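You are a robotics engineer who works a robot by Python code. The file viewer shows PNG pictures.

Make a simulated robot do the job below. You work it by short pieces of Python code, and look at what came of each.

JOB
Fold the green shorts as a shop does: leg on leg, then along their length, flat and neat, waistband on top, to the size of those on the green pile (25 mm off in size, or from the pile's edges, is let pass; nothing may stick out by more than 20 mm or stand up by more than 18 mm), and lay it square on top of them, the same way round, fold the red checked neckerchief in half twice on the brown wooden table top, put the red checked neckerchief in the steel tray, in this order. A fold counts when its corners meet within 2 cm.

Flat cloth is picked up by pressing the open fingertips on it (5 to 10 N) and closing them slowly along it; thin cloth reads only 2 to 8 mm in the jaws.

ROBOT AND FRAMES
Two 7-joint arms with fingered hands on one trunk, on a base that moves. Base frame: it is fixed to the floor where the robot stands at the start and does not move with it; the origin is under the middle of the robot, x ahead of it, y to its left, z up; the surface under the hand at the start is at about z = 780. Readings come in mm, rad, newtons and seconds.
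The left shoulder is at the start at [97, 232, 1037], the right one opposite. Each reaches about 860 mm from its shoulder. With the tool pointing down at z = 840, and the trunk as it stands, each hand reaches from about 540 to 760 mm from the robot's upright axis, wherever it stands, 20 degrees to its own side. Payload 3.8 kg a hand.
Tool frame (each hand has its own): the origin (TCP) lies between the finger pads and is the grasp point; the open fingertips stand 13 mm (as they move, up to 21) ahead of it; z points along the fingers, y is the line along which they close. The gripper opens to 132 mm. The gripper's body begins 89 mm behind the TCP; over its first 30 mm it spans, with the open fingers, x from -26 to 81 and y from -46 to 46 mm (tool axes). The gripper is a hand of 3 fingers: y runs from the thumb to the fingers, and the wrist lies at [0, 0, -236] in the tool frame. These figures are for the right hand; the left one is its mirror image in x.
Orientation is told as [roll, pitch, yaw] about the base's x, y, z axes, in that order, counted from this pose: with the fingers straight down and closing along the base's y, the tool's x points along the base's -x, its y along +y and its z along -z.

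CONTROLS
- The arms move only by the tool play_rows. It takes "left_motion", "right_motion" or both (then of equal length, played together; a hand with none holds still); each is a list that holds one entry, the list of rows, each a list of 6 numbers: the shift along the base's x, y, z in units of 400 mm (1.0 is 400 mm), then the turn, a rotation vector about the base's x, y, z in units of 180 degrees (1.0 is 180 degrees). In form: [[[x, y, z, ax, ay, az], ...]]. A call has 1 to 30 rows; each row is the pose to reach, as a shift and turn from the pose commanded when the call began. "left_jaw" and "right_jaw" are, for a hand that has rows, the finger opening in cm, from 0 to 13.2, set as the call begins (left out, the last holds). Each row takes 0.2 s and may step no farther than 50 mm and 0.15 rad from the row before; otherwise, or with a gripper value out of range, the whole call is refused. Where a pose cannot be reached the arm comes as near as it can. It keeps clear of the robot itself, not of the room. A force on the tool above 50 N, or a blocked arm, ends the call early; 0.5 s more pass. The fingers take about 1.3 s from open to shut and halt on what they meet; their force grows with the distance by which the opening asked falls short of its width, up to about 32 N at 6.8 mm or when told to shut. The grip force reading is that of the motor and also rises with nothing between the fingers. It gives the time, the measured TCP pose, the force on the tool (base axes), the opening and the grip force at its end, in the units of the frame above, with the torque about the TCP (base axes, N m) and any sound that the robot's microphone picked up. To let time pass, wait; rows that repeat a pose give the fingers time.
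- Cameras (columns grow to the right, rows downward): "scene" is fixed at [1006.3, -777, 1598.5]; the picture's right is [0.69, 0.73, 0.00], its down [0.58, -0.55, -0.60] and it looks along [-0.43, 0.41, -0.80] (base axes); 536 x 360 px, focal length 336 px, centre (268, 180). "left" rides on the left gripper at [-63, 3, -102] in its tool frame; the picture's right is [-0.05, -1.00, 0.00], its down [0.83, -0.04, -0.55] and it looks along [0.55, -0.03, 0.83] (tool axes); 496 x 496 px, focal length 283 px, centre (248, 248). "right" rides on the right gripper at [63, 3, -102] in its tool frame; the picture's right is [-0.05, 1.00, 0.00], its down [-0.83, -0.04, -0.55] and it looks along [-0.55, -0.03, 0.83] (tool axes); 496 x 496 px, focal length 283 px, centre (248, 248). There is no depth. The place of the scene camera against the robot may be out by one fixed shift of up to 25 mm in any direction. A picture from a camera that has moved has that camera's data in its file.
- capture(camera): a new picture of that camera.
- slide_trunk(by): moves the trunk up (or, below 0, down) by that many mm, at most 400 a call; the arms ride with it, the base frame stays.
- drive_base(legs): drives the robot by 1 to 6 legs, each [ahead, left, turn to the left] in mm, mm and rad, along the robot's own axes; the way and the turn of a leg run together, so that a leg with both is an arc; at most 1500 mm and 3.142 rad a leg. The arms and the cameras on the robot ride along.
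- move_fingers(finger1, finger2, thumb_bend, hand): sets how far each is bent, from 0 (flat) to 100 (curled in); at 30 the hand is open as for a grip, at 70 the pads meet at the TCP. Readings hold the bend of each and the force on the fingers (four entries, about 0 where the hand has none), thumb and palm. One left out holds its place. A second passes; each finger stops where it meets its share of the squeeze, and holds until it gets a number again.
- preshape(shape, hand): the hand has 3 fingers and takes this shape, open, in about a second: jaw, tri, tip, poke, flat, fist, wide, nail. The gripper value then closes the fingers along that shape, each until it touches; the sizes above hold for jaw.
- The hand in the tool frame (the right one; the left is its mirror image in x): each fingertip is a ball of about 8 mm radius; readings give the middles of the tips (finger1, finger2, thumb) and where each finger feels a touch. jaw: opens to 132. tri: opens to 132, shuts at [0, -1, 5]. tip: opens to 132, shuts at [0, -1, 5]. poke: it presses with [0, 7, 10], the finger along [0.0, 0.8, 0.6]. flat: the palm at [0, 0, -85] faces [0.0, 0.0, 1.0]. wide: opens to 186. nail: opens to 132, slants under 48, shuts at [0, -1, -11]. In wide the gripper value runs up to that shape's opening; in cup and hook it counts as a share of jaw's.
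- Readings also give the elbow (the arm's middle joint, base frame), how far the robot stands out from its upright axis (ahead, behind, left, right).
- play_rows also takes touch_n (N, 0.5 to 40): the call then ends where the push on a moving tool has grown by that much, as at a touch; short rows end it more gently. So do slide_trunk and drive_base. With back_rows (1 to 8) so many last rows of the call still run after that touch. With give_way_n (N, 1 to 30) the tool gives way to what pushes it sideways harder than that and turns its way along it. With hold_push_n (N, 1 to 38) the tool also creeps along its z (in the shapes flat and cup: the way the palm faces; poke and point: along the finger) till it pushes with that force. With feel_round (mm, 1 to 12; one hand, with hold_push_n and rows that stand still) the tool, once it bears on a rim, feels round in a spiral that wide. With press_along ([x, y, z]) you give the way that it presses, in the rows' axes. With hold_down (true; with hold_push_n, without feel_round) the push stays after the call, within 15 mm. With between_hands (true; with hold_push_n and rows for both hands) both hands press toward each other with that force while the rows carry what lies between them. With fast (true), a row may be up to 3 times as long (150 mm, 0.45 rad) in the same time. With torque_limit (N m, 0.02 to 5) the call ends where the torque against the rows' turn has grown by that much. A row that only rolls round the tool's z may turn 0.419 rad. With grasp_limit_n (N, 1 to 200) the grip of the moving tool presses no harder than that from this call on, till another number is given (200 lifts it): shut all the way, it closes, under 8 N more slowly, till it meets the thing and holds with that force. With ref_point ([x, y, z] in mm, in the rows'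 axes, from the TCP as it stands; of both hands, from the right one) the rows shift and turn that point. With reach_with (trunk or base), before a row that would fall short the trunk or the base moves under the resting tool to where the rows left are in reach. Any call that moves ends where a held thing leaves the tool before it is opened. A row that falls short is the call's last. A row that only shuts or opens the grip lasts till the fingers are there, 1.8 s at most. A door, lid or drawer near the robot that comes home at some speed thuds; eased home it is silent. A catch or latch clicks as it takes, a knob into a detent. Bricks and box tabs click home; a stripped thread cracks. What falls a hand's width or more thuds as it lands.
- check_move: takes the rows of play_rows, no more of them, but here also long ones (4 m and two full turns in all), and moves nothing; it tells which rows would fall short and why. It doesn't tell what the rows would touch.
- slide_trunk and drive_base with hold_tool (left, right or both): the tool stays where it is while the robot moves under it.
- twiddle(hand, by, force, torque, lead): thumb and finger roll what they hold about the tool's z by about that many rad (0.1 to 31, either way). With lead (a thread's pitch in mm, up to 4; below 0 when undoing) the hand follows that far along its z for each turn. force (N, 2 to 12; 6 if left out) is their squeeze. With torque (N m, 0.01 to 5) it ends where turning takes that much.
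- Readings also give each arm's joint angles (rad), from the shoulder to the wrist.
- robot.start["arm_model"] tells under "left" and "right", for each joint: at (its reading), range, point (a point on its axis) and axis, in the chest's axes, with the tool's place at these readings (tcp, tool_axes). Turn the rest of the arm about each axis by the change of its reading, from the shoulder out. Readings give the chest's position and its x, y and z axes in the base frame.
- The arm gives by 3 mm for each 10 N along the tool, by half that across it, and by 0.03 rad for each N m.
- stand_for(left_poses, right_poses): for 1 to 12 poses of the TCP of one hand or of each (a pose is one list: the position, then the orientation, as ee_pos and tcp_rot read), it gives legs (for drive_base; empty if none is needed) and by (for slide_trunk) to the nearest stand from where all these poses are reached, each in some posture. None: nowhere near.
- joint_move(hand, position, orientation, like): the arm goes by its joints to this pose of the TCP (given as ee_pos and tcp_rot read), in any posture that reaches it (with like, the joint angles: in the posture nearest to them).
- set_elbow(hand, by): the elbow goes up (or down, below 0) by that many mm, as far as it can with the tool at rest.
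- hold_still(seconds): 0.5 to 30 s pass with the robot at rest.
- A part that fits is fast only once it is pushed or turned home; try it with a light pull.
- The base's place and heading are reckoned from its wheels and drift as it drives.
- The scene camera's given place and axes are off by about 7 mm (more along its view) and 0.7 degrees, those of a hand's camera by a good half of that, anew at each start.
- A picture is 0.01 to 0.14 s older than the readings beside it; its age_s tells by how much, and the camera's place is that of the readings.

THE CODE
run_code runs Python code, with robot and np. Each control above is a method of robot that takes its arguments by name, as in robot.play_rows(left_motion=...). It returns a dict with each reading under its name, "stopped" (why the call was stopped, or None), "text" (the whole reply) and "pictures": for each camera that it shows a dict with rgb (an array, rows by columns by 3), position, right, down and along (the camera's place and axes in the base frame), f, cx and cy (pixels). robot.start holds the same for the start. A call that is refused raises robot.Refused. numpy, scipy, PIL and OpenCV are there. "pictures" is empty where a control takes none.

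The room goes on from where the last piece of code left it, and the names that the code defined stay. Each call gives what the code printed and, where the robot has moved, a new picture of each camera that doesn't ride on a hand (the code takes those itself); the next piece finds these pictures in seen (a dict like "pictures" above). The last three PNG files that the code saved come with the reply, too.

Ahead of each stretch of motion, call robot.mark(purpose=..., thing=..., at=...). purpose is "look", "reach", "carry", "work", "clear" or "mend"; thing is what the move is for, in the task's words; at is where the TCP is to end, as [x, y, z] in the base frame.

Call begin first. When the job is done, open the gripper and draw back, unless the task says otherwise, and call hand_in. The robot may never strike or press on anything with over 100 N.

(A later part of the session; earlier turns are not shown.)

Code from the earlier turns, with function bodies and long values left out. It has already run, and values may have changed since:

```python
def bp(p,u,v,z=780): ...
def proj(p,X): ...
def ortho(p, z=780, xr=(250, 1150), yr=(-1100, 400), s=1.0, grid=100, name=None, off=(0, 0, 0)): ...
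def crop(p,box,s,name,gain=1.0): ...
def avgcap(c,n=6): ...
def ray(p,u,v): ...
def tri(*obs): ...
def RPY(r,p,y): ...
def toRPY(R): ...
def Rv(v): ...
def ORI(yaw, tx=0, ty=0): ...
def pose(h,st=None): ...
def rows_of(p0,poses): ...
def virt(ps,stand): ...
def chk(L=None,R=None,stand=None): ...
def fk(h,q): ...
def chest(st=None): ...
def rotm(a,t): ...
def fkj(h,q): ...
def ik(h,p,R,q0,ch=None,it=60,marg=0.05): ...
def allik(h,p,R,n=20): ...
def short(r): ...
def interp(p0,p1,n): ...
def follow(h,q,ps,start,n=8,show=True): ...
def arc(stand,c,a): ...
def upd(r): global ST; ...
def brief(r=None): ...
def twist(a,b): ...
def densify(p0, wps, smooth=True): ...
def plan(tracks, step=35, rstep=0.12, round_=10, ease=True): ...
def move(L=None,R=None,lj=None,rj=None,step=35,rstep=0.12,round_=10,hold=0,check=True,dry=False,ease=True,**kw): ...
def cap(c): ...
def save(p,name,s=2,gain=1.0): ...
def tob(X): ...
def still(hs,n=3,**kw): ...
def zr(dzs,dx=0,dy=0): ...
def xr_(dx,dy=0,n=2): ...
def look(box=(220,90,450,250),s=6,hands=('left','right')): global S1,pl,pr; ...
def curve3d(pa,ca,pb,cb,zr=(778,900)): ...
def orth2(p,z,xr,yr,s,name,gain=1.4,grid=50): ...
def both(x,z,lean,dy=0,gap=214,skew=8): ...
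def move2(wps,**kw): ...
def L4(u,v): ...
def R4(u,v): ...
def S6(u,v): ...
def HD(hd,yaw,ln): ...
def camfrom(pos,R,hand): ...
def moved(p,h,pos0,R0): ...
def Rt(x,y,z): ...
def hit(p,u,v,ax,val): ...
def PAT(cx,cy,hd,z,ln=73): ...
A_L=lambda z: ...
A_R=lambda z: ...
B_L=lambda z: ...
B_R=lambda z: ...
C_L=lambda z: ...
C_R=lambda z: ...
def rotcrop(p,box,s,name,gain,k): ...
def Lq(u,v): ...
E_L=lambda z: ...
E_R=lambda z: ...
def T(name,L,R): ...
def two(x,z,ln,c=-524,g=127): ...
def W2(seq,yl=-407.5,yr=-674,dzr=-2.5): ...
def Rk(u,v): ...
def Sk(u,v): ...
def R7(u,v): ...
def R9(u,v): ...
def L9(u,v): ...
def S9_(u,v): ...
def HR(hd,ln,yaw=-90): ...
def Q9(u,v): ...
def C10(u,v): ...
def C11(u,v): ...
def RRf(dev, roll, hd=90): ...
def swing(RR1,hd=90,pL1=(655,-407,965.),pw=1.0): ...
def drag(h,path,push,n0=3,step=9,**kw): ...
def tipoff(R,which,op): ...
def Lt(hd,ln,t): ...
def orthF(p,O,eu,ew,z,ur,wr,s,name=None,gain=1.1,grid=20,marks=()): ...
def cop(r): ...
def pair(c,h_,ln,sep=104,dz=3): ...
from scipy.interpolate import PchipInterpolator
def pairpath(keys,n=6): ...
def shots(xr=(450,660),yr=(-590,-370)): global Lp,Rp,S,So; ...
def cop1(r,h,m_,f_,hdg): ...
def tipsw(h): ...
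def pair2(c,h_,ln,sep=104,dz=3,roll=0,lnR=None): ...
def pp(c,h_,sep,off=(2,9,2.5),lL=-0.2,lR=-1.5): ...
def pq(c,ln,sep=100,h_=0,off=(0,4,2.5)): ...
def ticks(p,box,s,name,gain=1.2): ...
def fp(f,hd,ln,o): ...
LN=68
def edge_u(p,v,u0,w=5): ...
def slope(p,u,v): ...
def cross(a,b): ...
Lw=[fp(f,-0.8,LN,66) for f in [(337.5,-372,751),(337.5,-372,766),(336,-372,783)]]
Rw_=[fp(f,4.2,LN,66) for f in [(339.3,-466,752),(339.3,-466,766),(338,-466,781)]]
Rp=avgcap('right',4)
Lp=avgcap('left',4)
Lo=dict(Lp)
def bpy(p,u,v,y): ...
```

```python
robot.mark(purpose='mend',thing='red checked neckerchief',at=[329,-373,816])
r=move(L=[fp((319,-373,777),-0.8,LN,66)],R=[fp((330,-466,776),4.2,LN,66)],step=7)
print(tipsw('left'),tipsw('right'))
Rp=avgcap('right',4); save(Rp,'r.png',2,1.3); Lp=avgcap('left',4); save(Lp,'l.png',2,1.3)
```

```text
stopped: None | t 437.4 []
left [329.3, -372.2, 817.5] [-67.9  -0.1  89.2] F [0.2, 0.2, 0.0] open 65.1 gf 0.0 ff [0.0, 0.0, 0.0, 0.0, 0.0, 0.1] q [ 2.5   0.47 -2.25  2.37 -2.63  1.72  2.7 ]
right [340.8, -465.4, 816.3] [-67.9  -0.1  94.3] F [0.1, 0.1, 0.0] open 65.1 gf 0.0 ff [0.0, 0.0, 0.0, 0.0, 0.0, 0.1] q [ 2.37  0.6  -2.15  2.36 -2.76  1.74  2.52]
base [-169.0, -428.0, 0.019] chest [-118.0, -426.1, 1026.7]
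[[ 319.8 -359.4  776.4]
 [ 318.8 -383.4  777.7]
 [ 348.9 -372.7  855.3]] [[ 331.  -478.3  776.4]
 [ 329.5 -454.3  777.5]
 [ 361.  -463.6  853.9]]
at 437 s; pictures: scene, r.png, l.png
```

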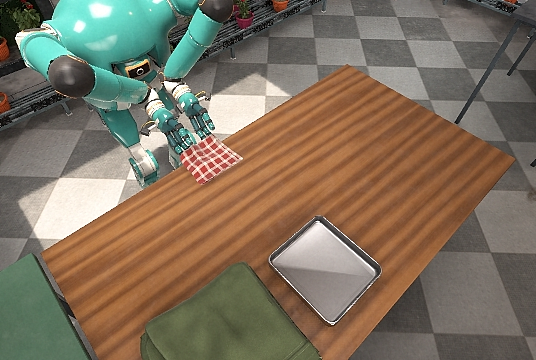

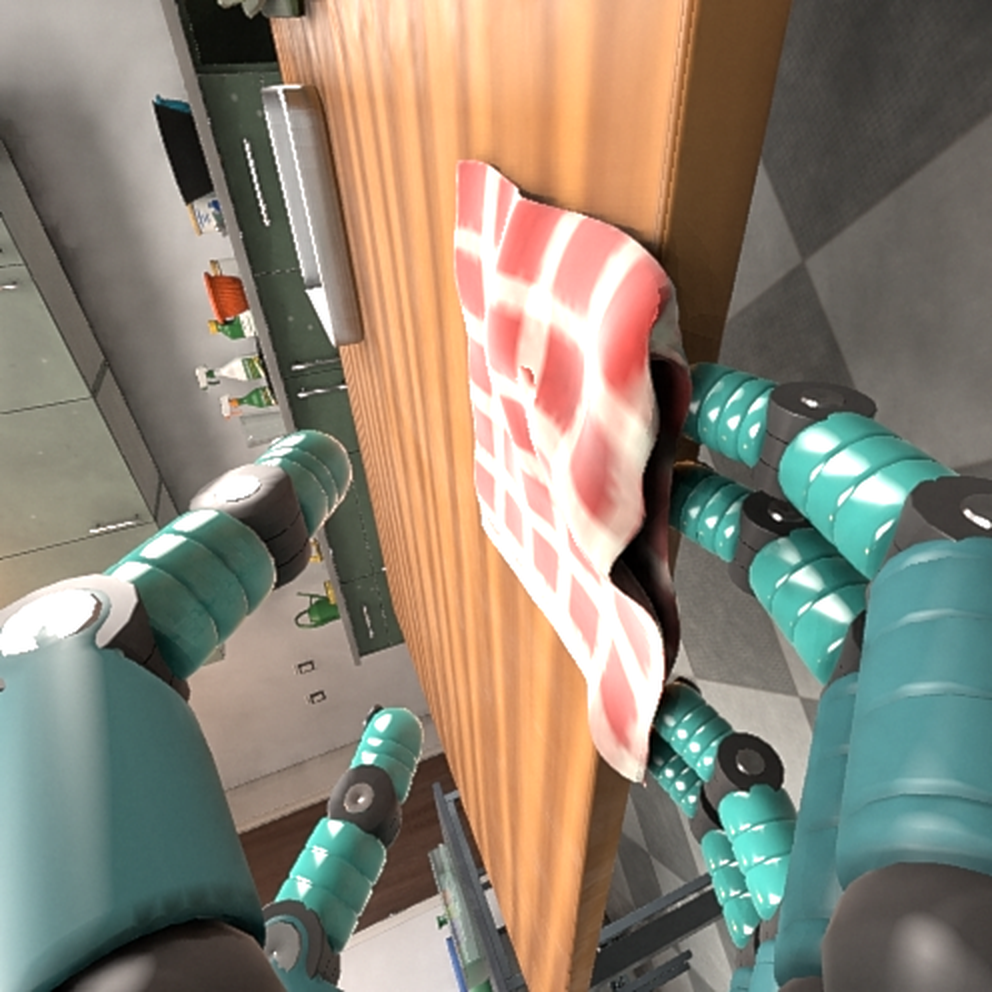

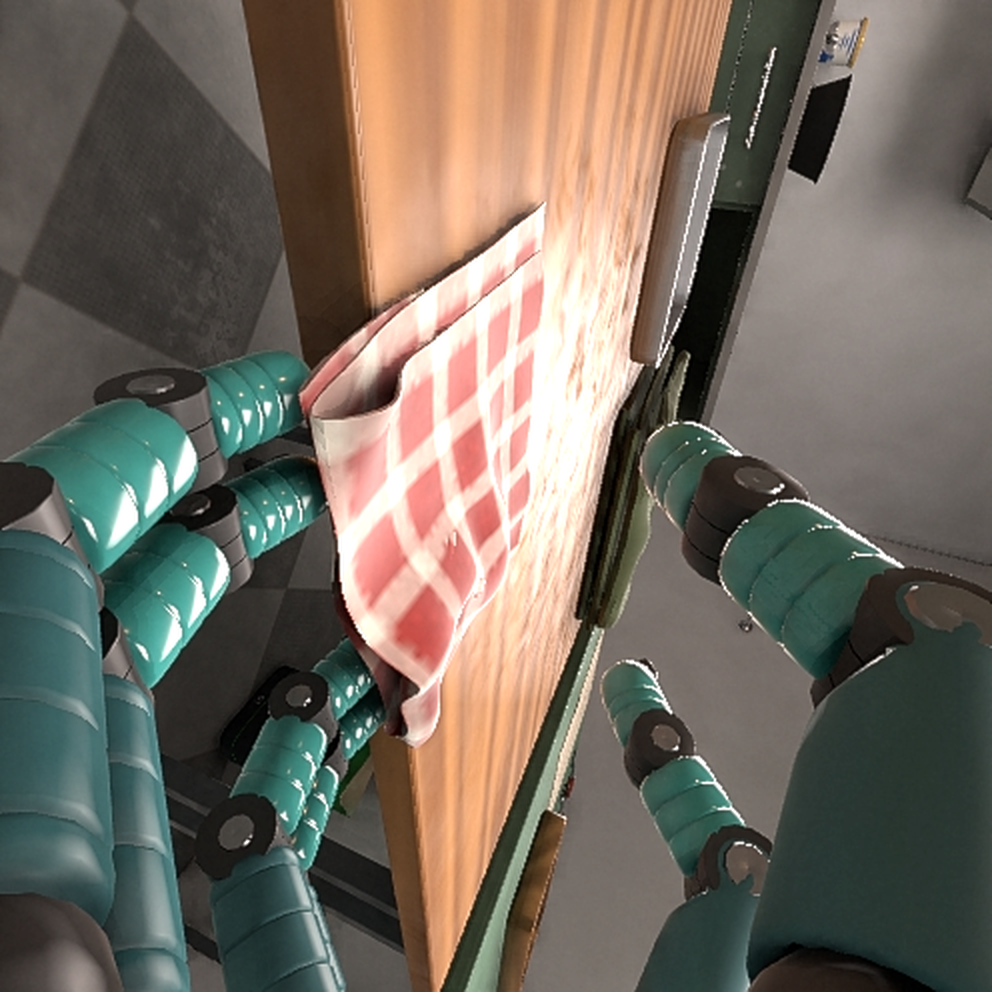

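```python
robot.mark(purpose='reach',thing='red checked neckerchief',at=[348,-373,817])
r=move(L=[fp((337.5,-373,776.5),-0.8,LN,66)],R=[fp((338.5,-465,775.5),4.2,LN,66)],step=7)
print(tipsw('left'),tipsw('right'))
Rp=avgcap('right',4); save(Rp,'r.png',2,1.3); Lp=avgcap('left',4); save(Lp,'l.png',2,1.3)
```

```text
stopped: None | t 438.8 []
left [348.9, -373.6, 816.0] [-68.   -0.1  89.2] F [0.0, 0.0, 0.1] open 65.1 gf 0.1 ff [0.1, 0.1, 0.1, 0.0, 0.0, 0.1] q [ 2.5   0.49 -2.26  2.32 -2.66  1.66  2.67]
right [349.4, -464.3, 814.9] [-67.9  -0.1  94.3] F [-0.1, 0.1, 0.1] open 65.1 gf 0.0 ff [0.1, 0.0, 0.0, 0.0, 0.0, 0.0] q [ 2.37  0.6  -2.15  2.34 -2.77  1.72  2.51]
base [-169.0, -428.0, 0.019] chest [-118.0, -426.1, 1026.7]
[[ 339.5 -360.8  774.8]
 [ 338.5 -384.8  776.2]
 [ 368.4 -374.1  853.9]] [[ 339.6 -477.2  775. ]
 [ 338.1 -453.2  776.1]
 [ 369.6 -462.5  852.5]]
at 439 s; pictures: scene, r.png, l.png
```

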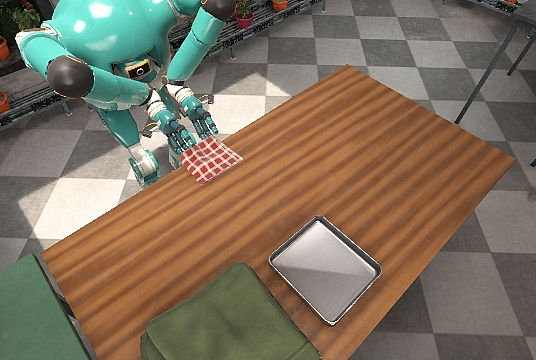

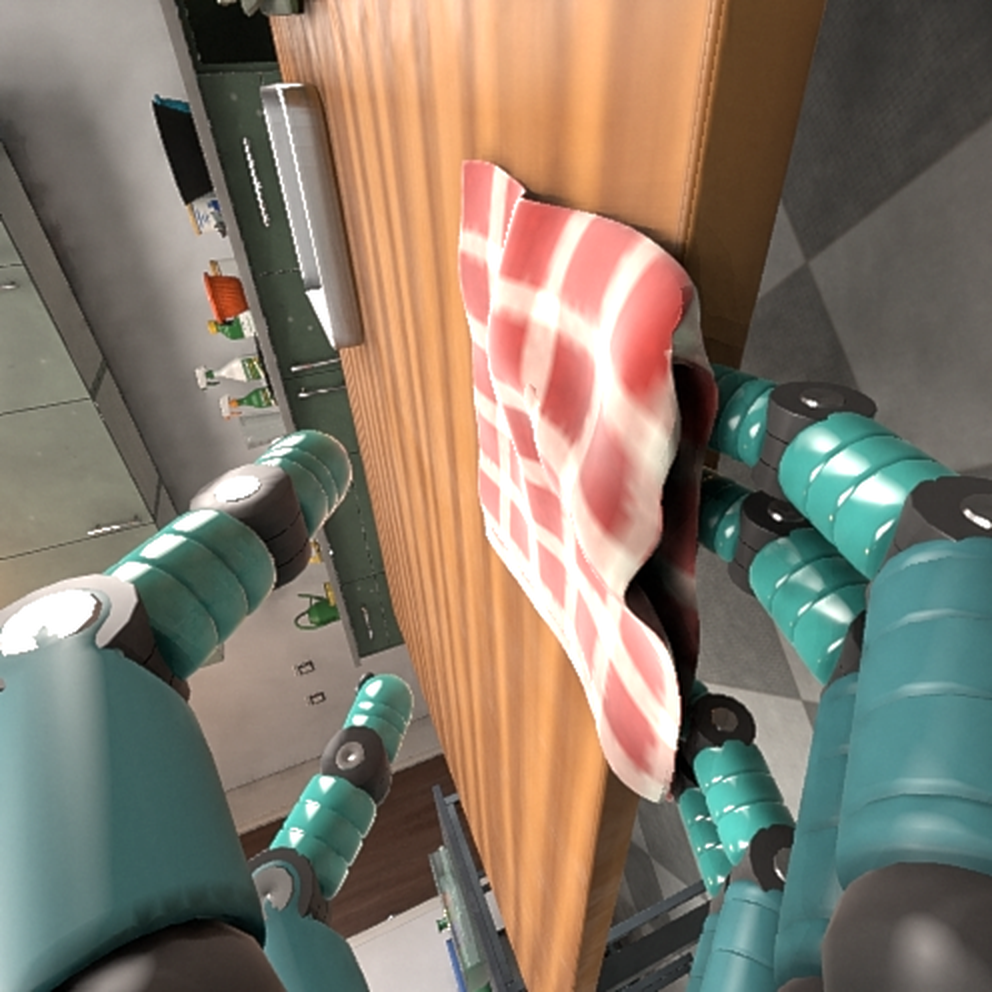

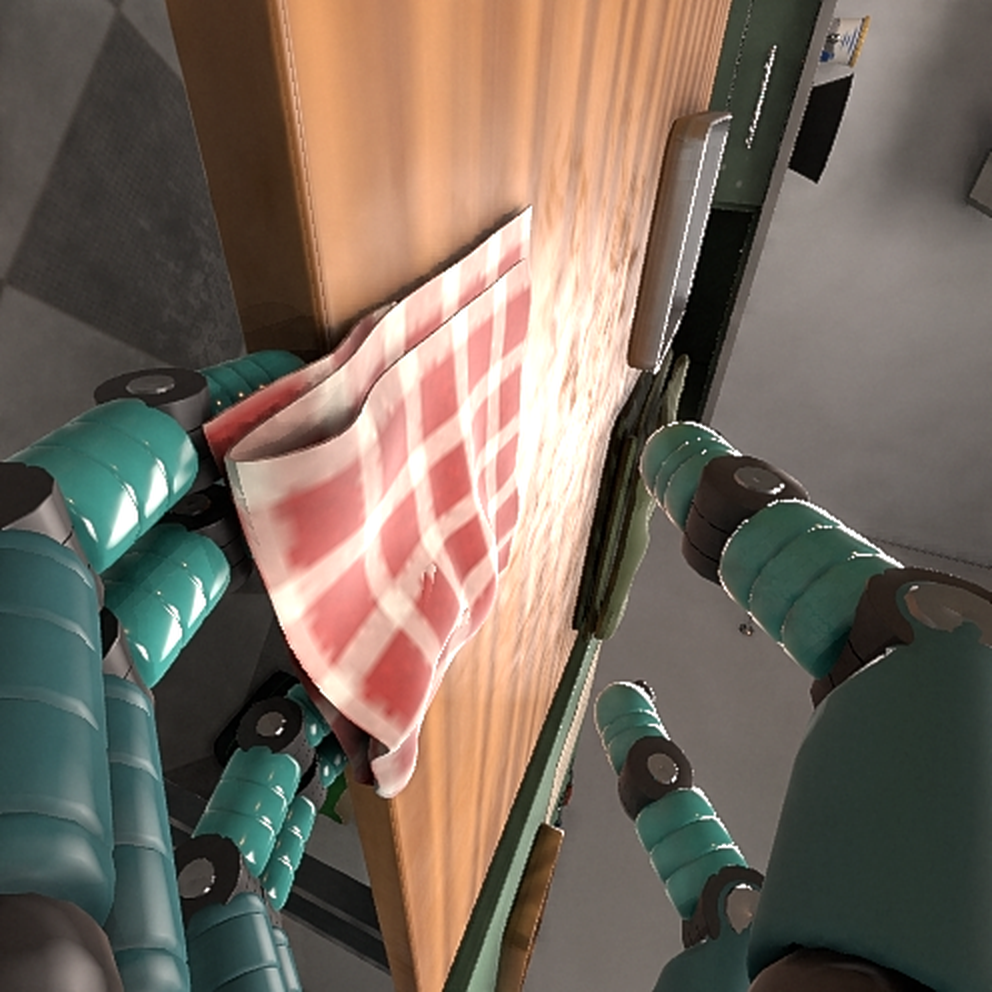

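```python
robot.mark(purpose='reach',thing='red checked neckerchief',at=[343,-373,801])
t=np.arange(1,15)*0.2
dz=np.interp(t,[0,0.2,0.8,2.4,3],[0,2,1,-15,-15]); k=np.interp(t,[0,0.6,2.4,3],[0,0,1,1])
Lr=[[(-6*a)/400,0,z/400,0,0,0] for a,z in zip(k,dz)]; Rr=[[(0*a)/400,0,z/400,0,0,0] for a,z in zip(k,dz)]
r=upd(robot.play_rows(left_motion=[Lr],right_motion=[Rr],left_jaw=0,right_jaw=0,grasp_limit_n=7)); brief(r)
print(tipsw('left'),tipsw('right'))
Rp=avgcap('right',4); save(Rp,'r.png',2,1.3); Lp=avgcap('left',4); save(Lp,'l.png',2,1.3)
```

```text
stopped: None | t 442.1 []
left [342.8, -373.5, 800.6] [-68.   -0.1  89.2] F [0.1, 0.1, 0.0] open 0.0 gf 7.2 ff [0.0, 0.0, 0.0, 0.0, 0.1, 0.0] q [ 2.46  0.46 -2.28  2.31 -2.67  1.68  2.7 ]
right [349.3, -464.3, 800.0] [-67.9  -0.1  94.3] F [0.0, 0.2, 0.2] open 0.0 gf 0.1 ff [0.1, 0.0, 0.0, 0.0, 0.0, 0.0] q [ 2.34  0.58 -2.17  2.31 -2.8   1.72  2.52]
base [-169.0, -428.0, 0.019] chest [-118.1, -426.1, 1027.1]
[[ 346.8 -361.4  792. ]
 [ 345.8 -385.7  792.3]
 [ 351.1 -373.7  807.6]] [[ 352.9 -476.3  790.1]
 [ 352.1 -452.2  789.7]
 [ 358.4 -463.   806.4]]
at 444 s; pictures: scene, r.png, l.png
```

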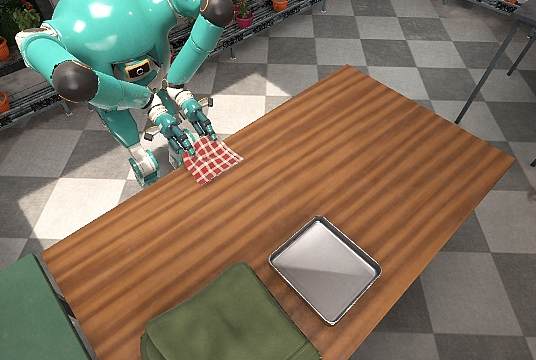

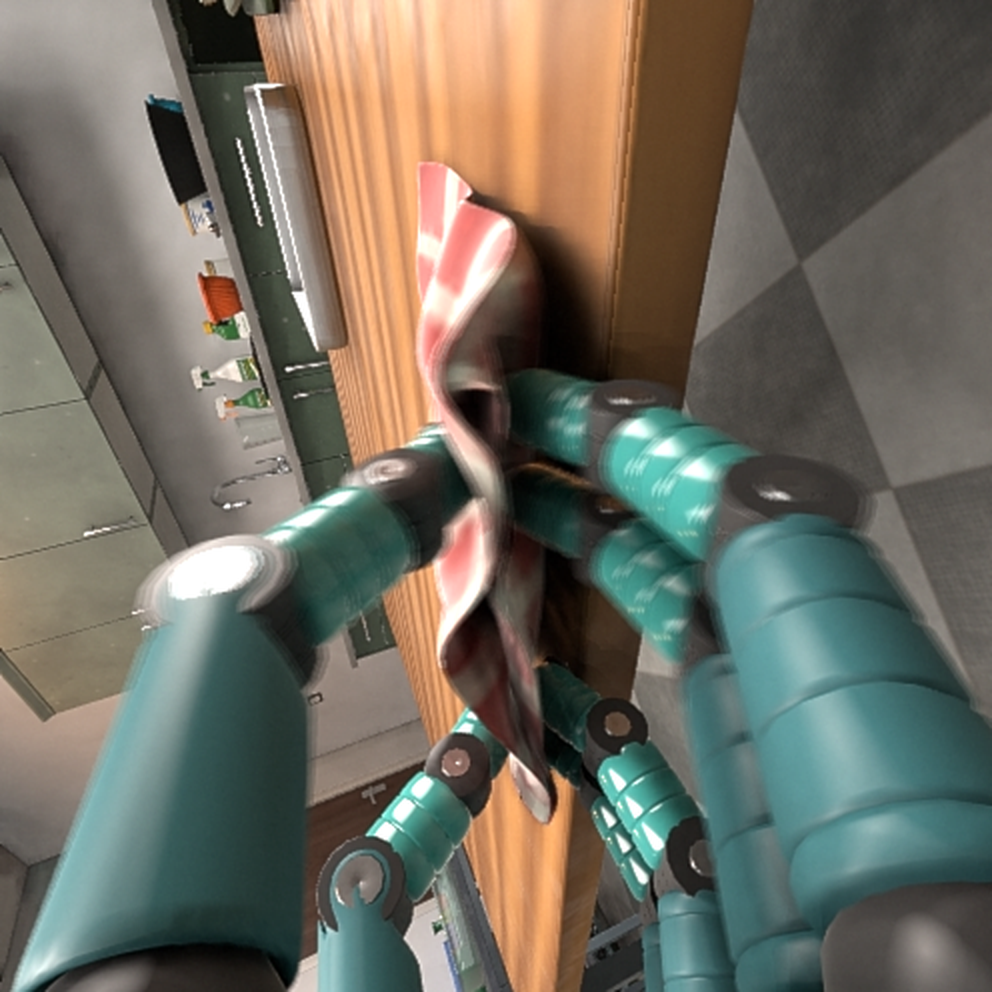

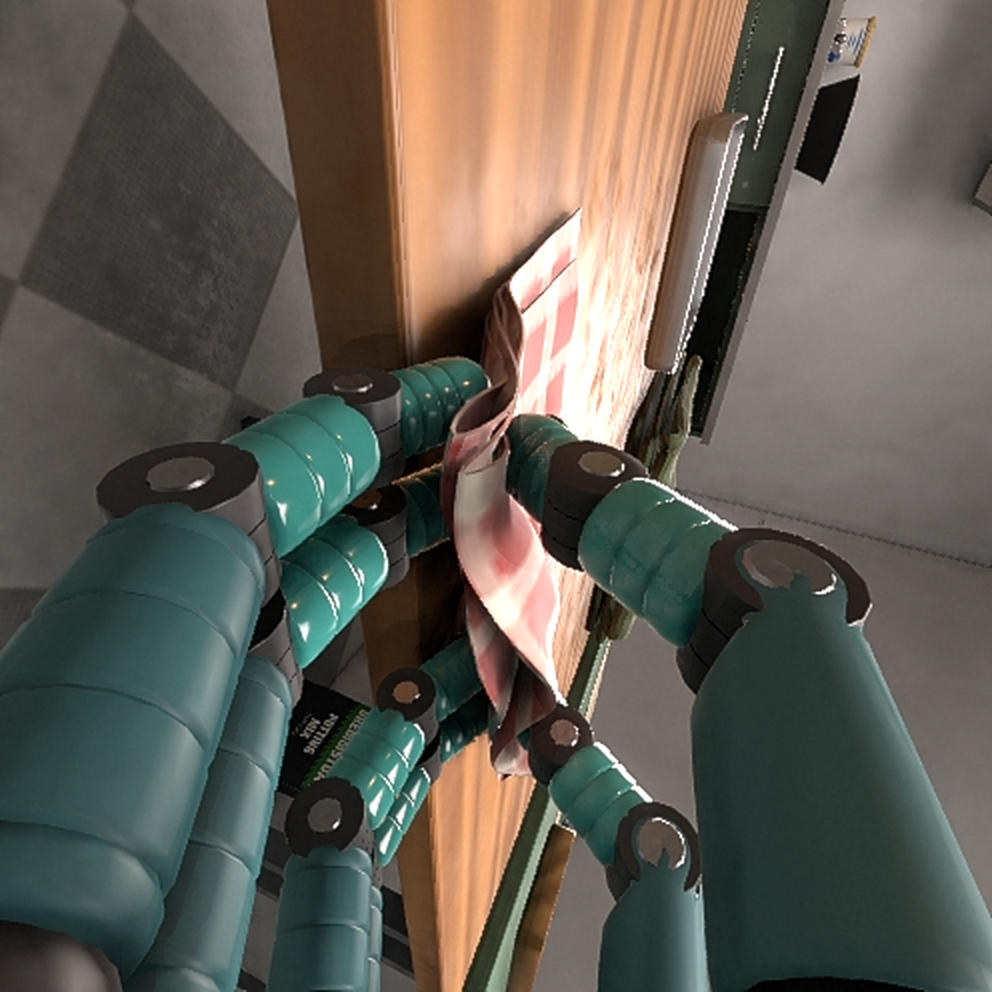

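```python
r=still(['left','right'],3,left_jaw=0,right_jaw=0,grasp_limit_n=15)
print(r['left_fingertips'],r['right_fingertips'],r['left_bend'],r['right_bend'])
Rp=avgcap('right',2); save(Rp,'r.png',2,1.5); Lp=avgcap('left',2); save(Lp,'l.png',2,1.5)
S=avgcap('scene',6);So=dict(S); So['position']=np.array(S['position'])+[18,14,0]; orth2(So,790,(290,500),(-540,-320),5,'s.png',1.0,20)
```

```text
stopped: None | t 447.8 []
left [342.8, -373.5, 800.7] [-68.   -0.1  89.2] F [0.2, 0.0, -0.1] open 0.0 gf 14.8 ff [0.1, 0.0, 0.0, 0.0, 0.0, 0.1] q [ 2.46  0.46 -2.28  2.31 -2.67  1.68  2.7 ]
right [349.3, -464.3, 800.1] [-67.9  -0.1  94.3] F [-0.2, 0.3, 0.0] open 0.0 gf 14.8 ff [0.1, 0.0, 0.0, 0.1, 0.1, 0.0] q [ 2.34  0.58 -2.17  2.31 -2.8   1.72  2.52]
base [-169.0, -428.0, 0.019] chest [-118.1, -426.1, 1027.1]
[[-12.1, 6.6, 6.8], [12.2, 6.5, 6.0], [0.1, -9.6, 5.1]] [[11.8, 6.0, 5.1], [-11.7, 7.2, 7.3], [0.0, -9.1, 5.2]] [70.0, 70.0, 70.0] [71.0, 70.0, 70.0]
at 448 s; pictures: scene, r.png, l.png, s.png
```

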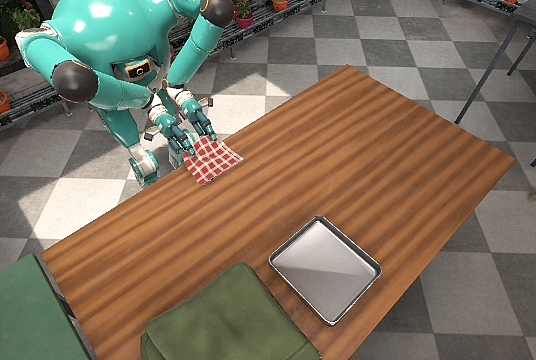

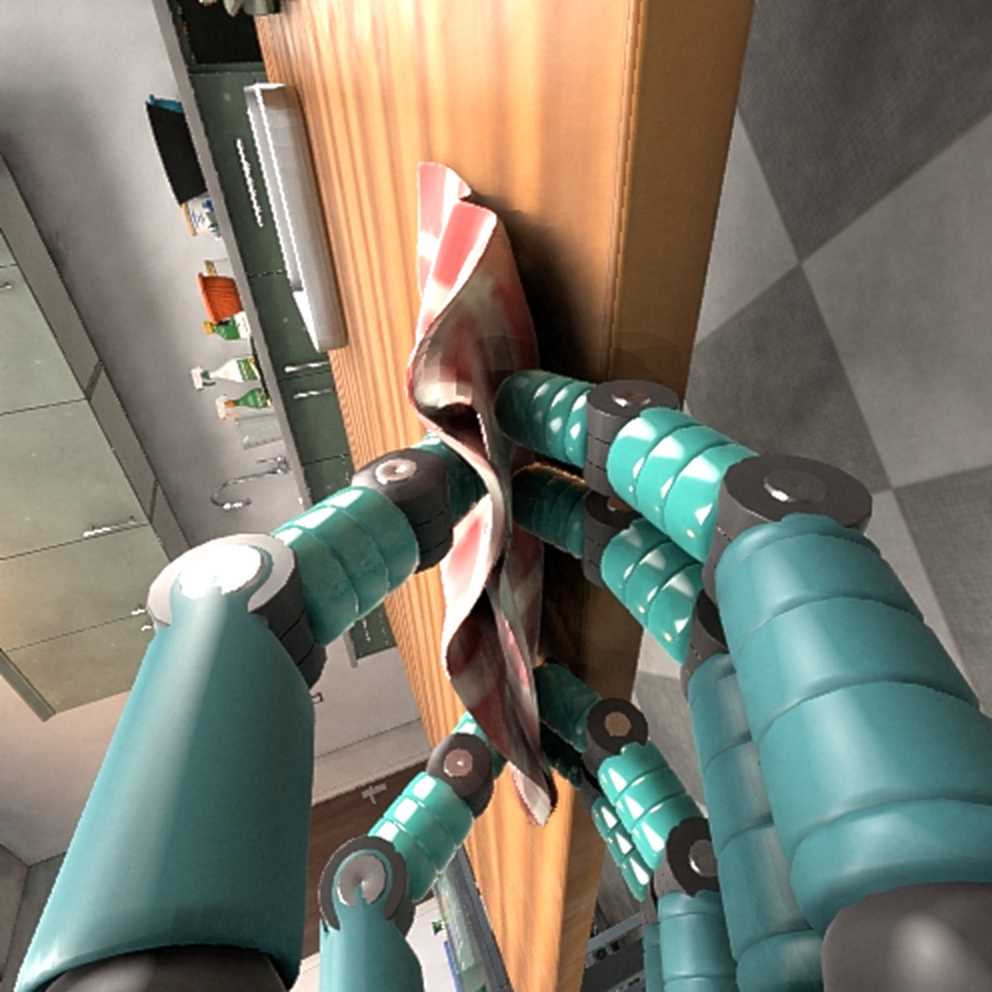

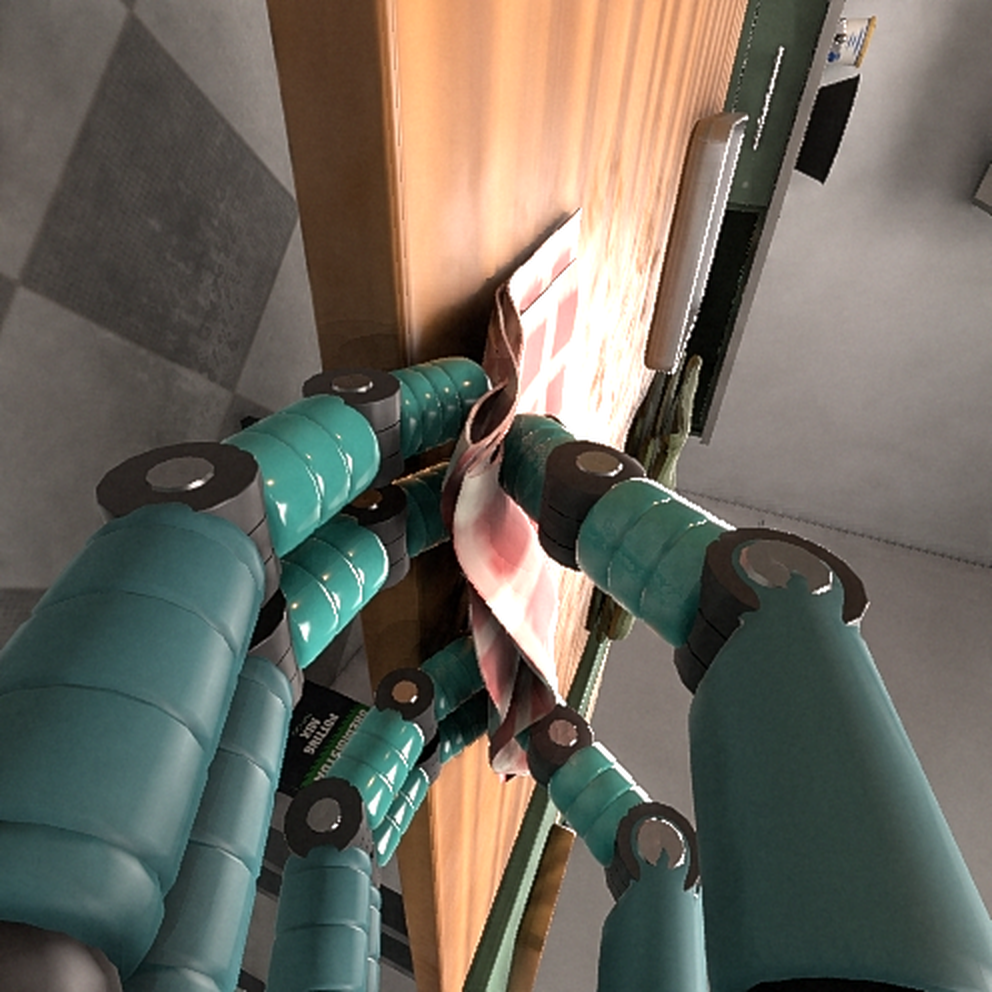

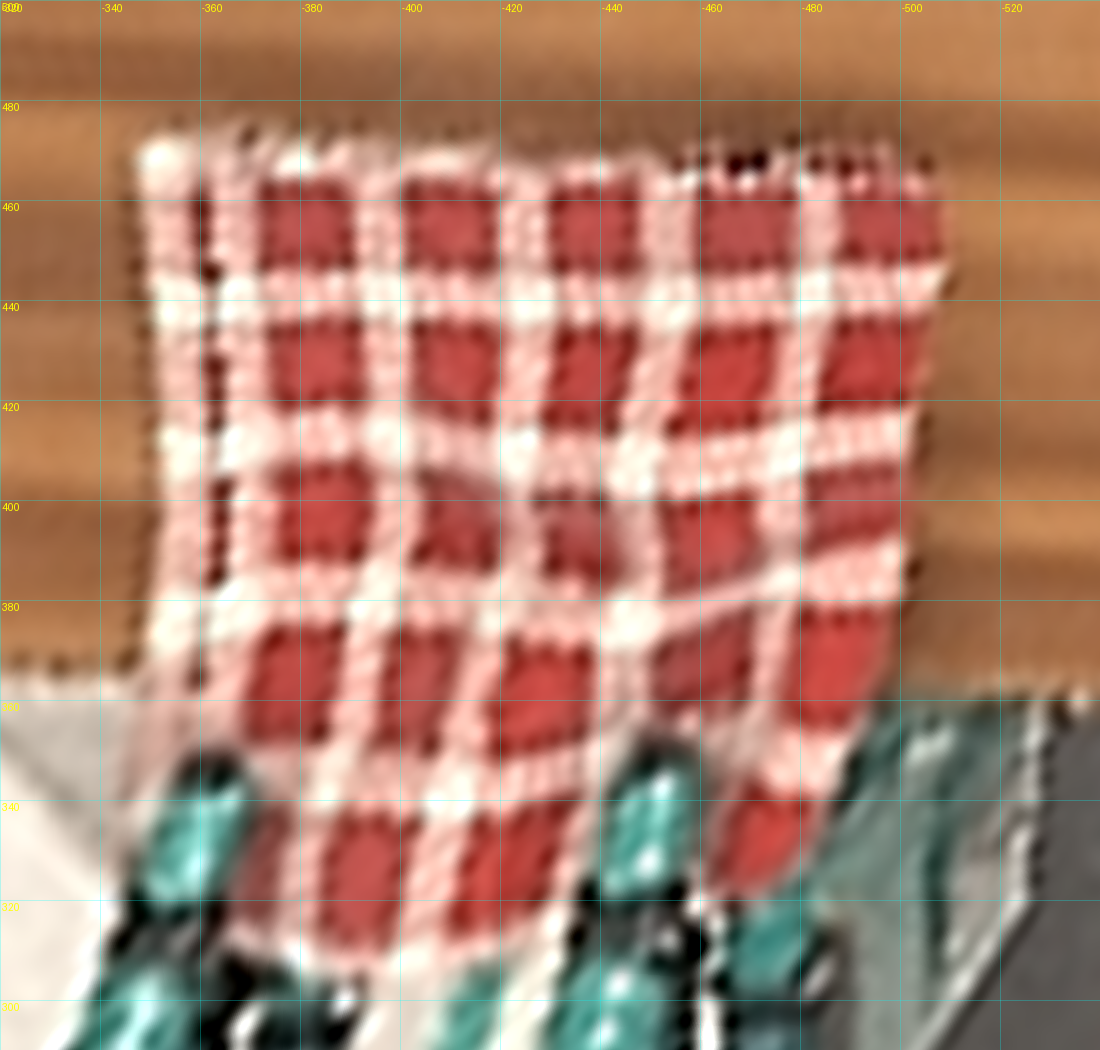

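```python
dLR=pose('left')[0]-pose('right')[0]; print(dLR)
def gp(x,y,z,ln):
    c=np.array([x,y,z],float); return (c+dLR/2,HD(-0.8,90,ln)),(c-dLR/2,HD(4.2,90,ln))
def gnow():
    c=(pose('left')[0]+pose('right')[0])/2; return [*c,np.degrees(np.arccos(-pose('right')[1][2,2]))]
def gmove(keys,n=6,**kw):
    K=np.array([gnow()]+list(keys),float); f=PchipInterpolator(np.arange(len(K)),K); ks=f(np.linspace(0,len(K)-1,(len(K)-1)*n+1)[1:])
    P=[gp(*k) for k in ks]; return move(L=[p[0] for p in P],R=[p[1] for p in P],round_=0,**kw)
print(gnow())
robot.mark(purpose='carry',thing='red checked neckerchief',at=[430,-378,955])
r=gmove([(360,-419,845,60),(395,-421,900,52),(430,-424,955,45)],step=20)
Rp=avgcap('right',1); save(Rp,'r.png',2,1.3); Lp=avgcap('left',1); save(Lp,'l.png',2,1.3)
S=avgcap('scene',4); crop(S,(160,70,280,190),8,'s.png',1.1)
```

```text
[-6.5 90.8  0.6]
[np.float64(346.05), np.float64(-418.9), np.float64(800.4000000000001), np.float64(67.89551035832466)]
stopped: None | t 450.5 []
left [426.6, -378.5, 955.3] [-45.1   0.4  89.3] F [0.8, -0.5, 0.0] open 0.0 gf 15.0 ff [0.0, 0.1, 0.1, 0.0, 0.1, 0.0] q [ 2.66  0.93 -1.84  1.98 -1.93  1.18  1.7 ]
right [433.6, -469.2, 955.3] [-45.6   0.1  94.2] F [-0.1, -0.2, 0.0] open 0.0 gf 14.7 ff [0.1, 0.1, 0.0, 0.0, 0.0, 0.0] q [ 2.64  0.98 -1.84  2.   -1.96  1.16  1.66]
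base [-169.0, -428.0, 0.019] chest [-117.9, -425.9, 1026.3]
at 451 s; pictures: scene, r.png, l.png, s.png
```

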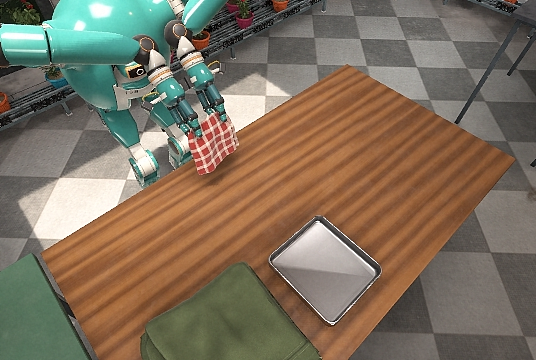

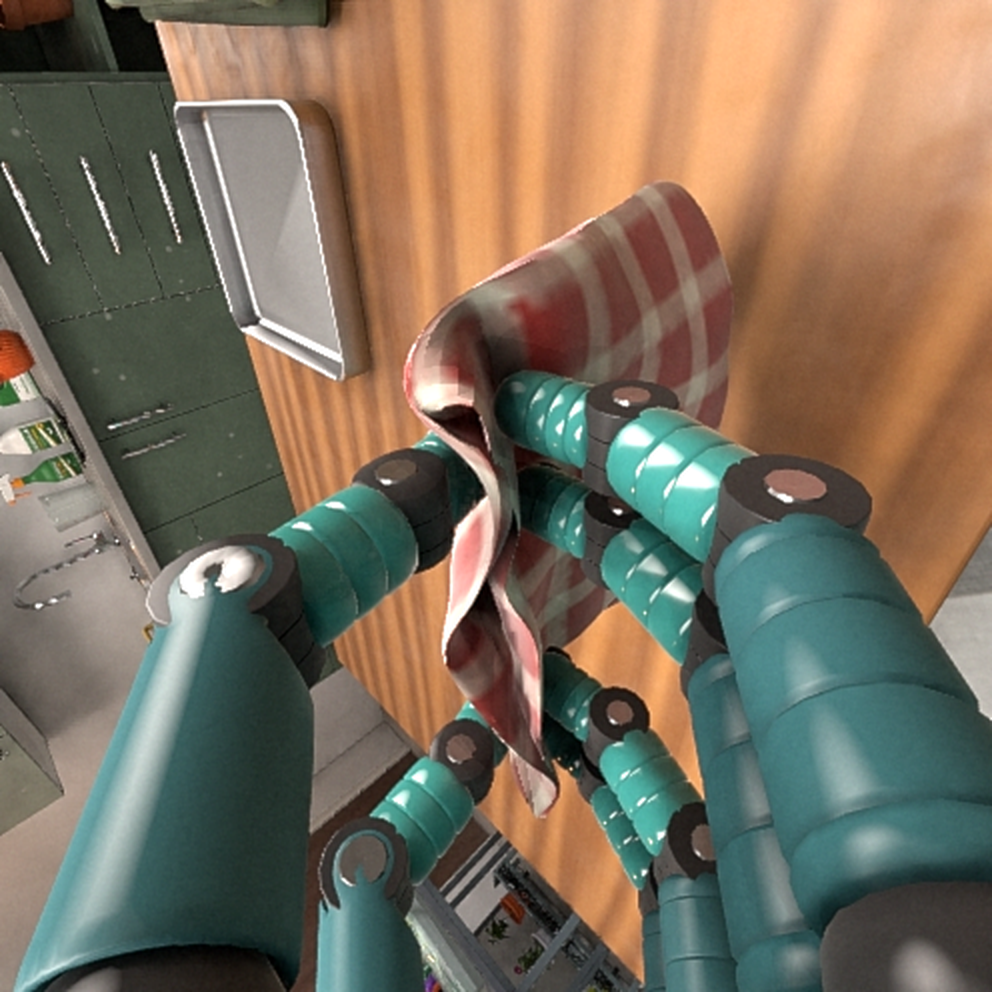

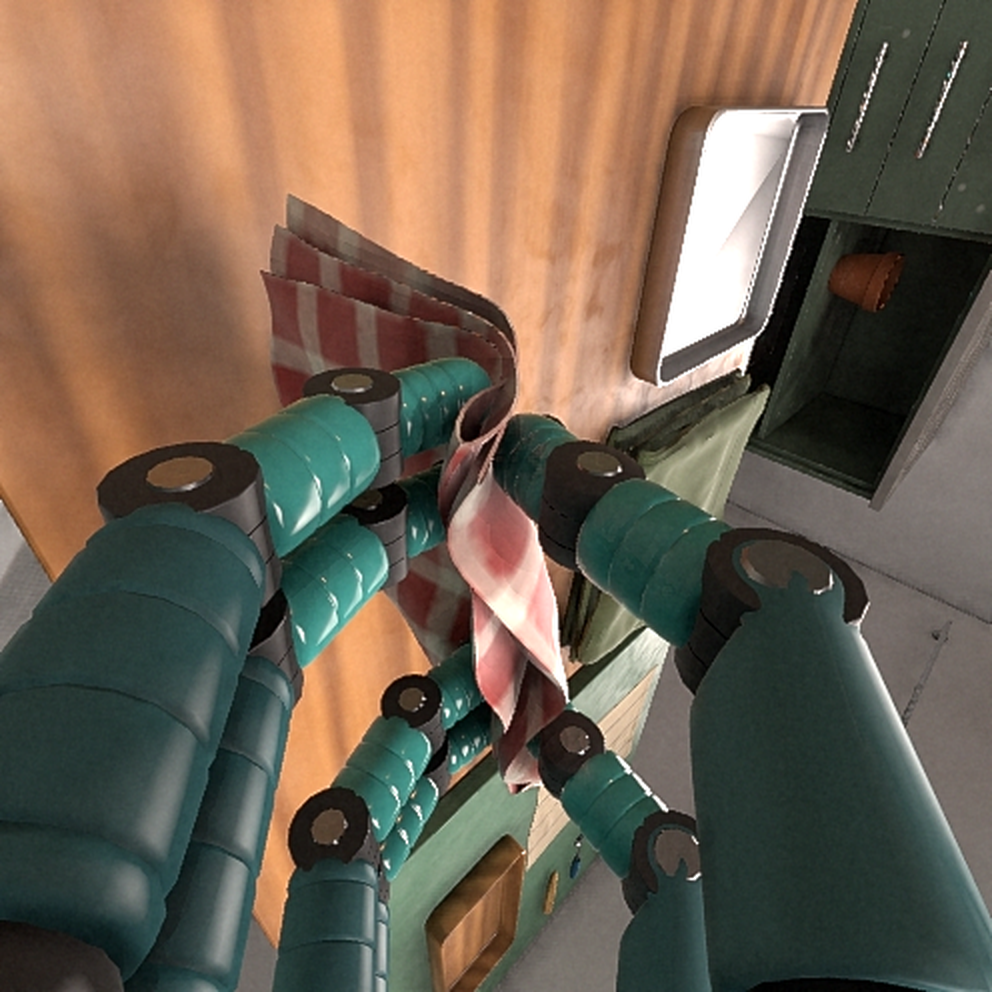

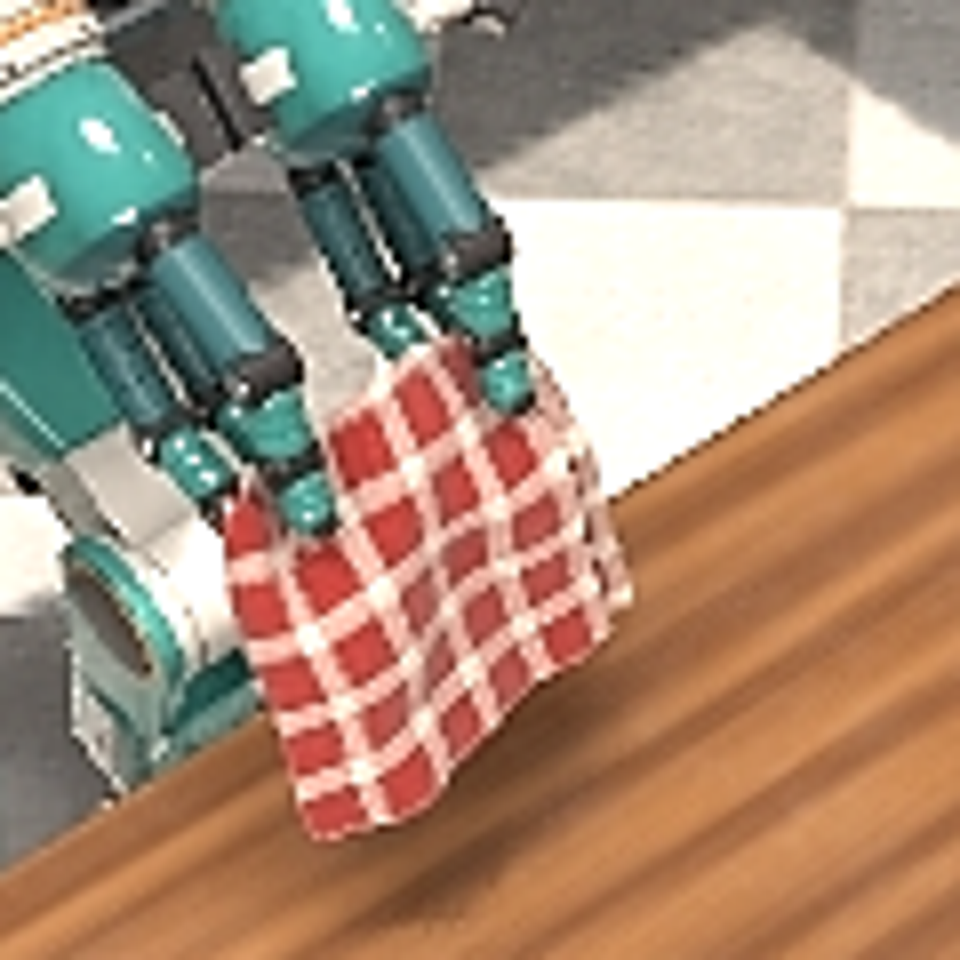

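```python
Rp=avgcap('right',4);Lp=avgcap('left',4);S=avgcap('scene',10);So=dict(S); So['position']=np.array(S['position'])+[18,14,0]
ticks(Lp,(120,85,270,235),7,'a.png',1.8); ticks(Rp,(250,250,340,335),11,'b.png',2.0); ticks(S,(215,110,255,165),18,'c.png',1.0)
for z in (828,835,842):
    print(z,[bp(Lp,u,v,z).round(0).tolist() for u,v in [(145,96.5),(137.5,112),(130.5,135)]])
X=np.array([bp(Lp,u,v,835) for u,v in [(145,96.5),(137.5,112),(130.5,135)]]); print(proj(Rp,X-[0,5,2])[0].round(),proj(So,X)[0].round(1))
```

```text
828 [[455.0, -341.0, 828.0], [448.0, -350.0, 828.0], [440.0, -364.0, 828.0]]
835 [[451.0, -340.0, 835.0], [444.0, -349.0, 835.0], [437.0, -362.0, 835.0]]
842 [[447.0, -340.0, 842.0], [441.0, -348.0, 842.0], [434.0, -360.0, 842.0]]
[[326. 286.]
 [334. 283.]
 [344. 277.]] [[240.3 144.3]
 [236.8 144.6]
 [232.  145.5]]
at 451 s; pictures: a.png, b.png, c.png
```

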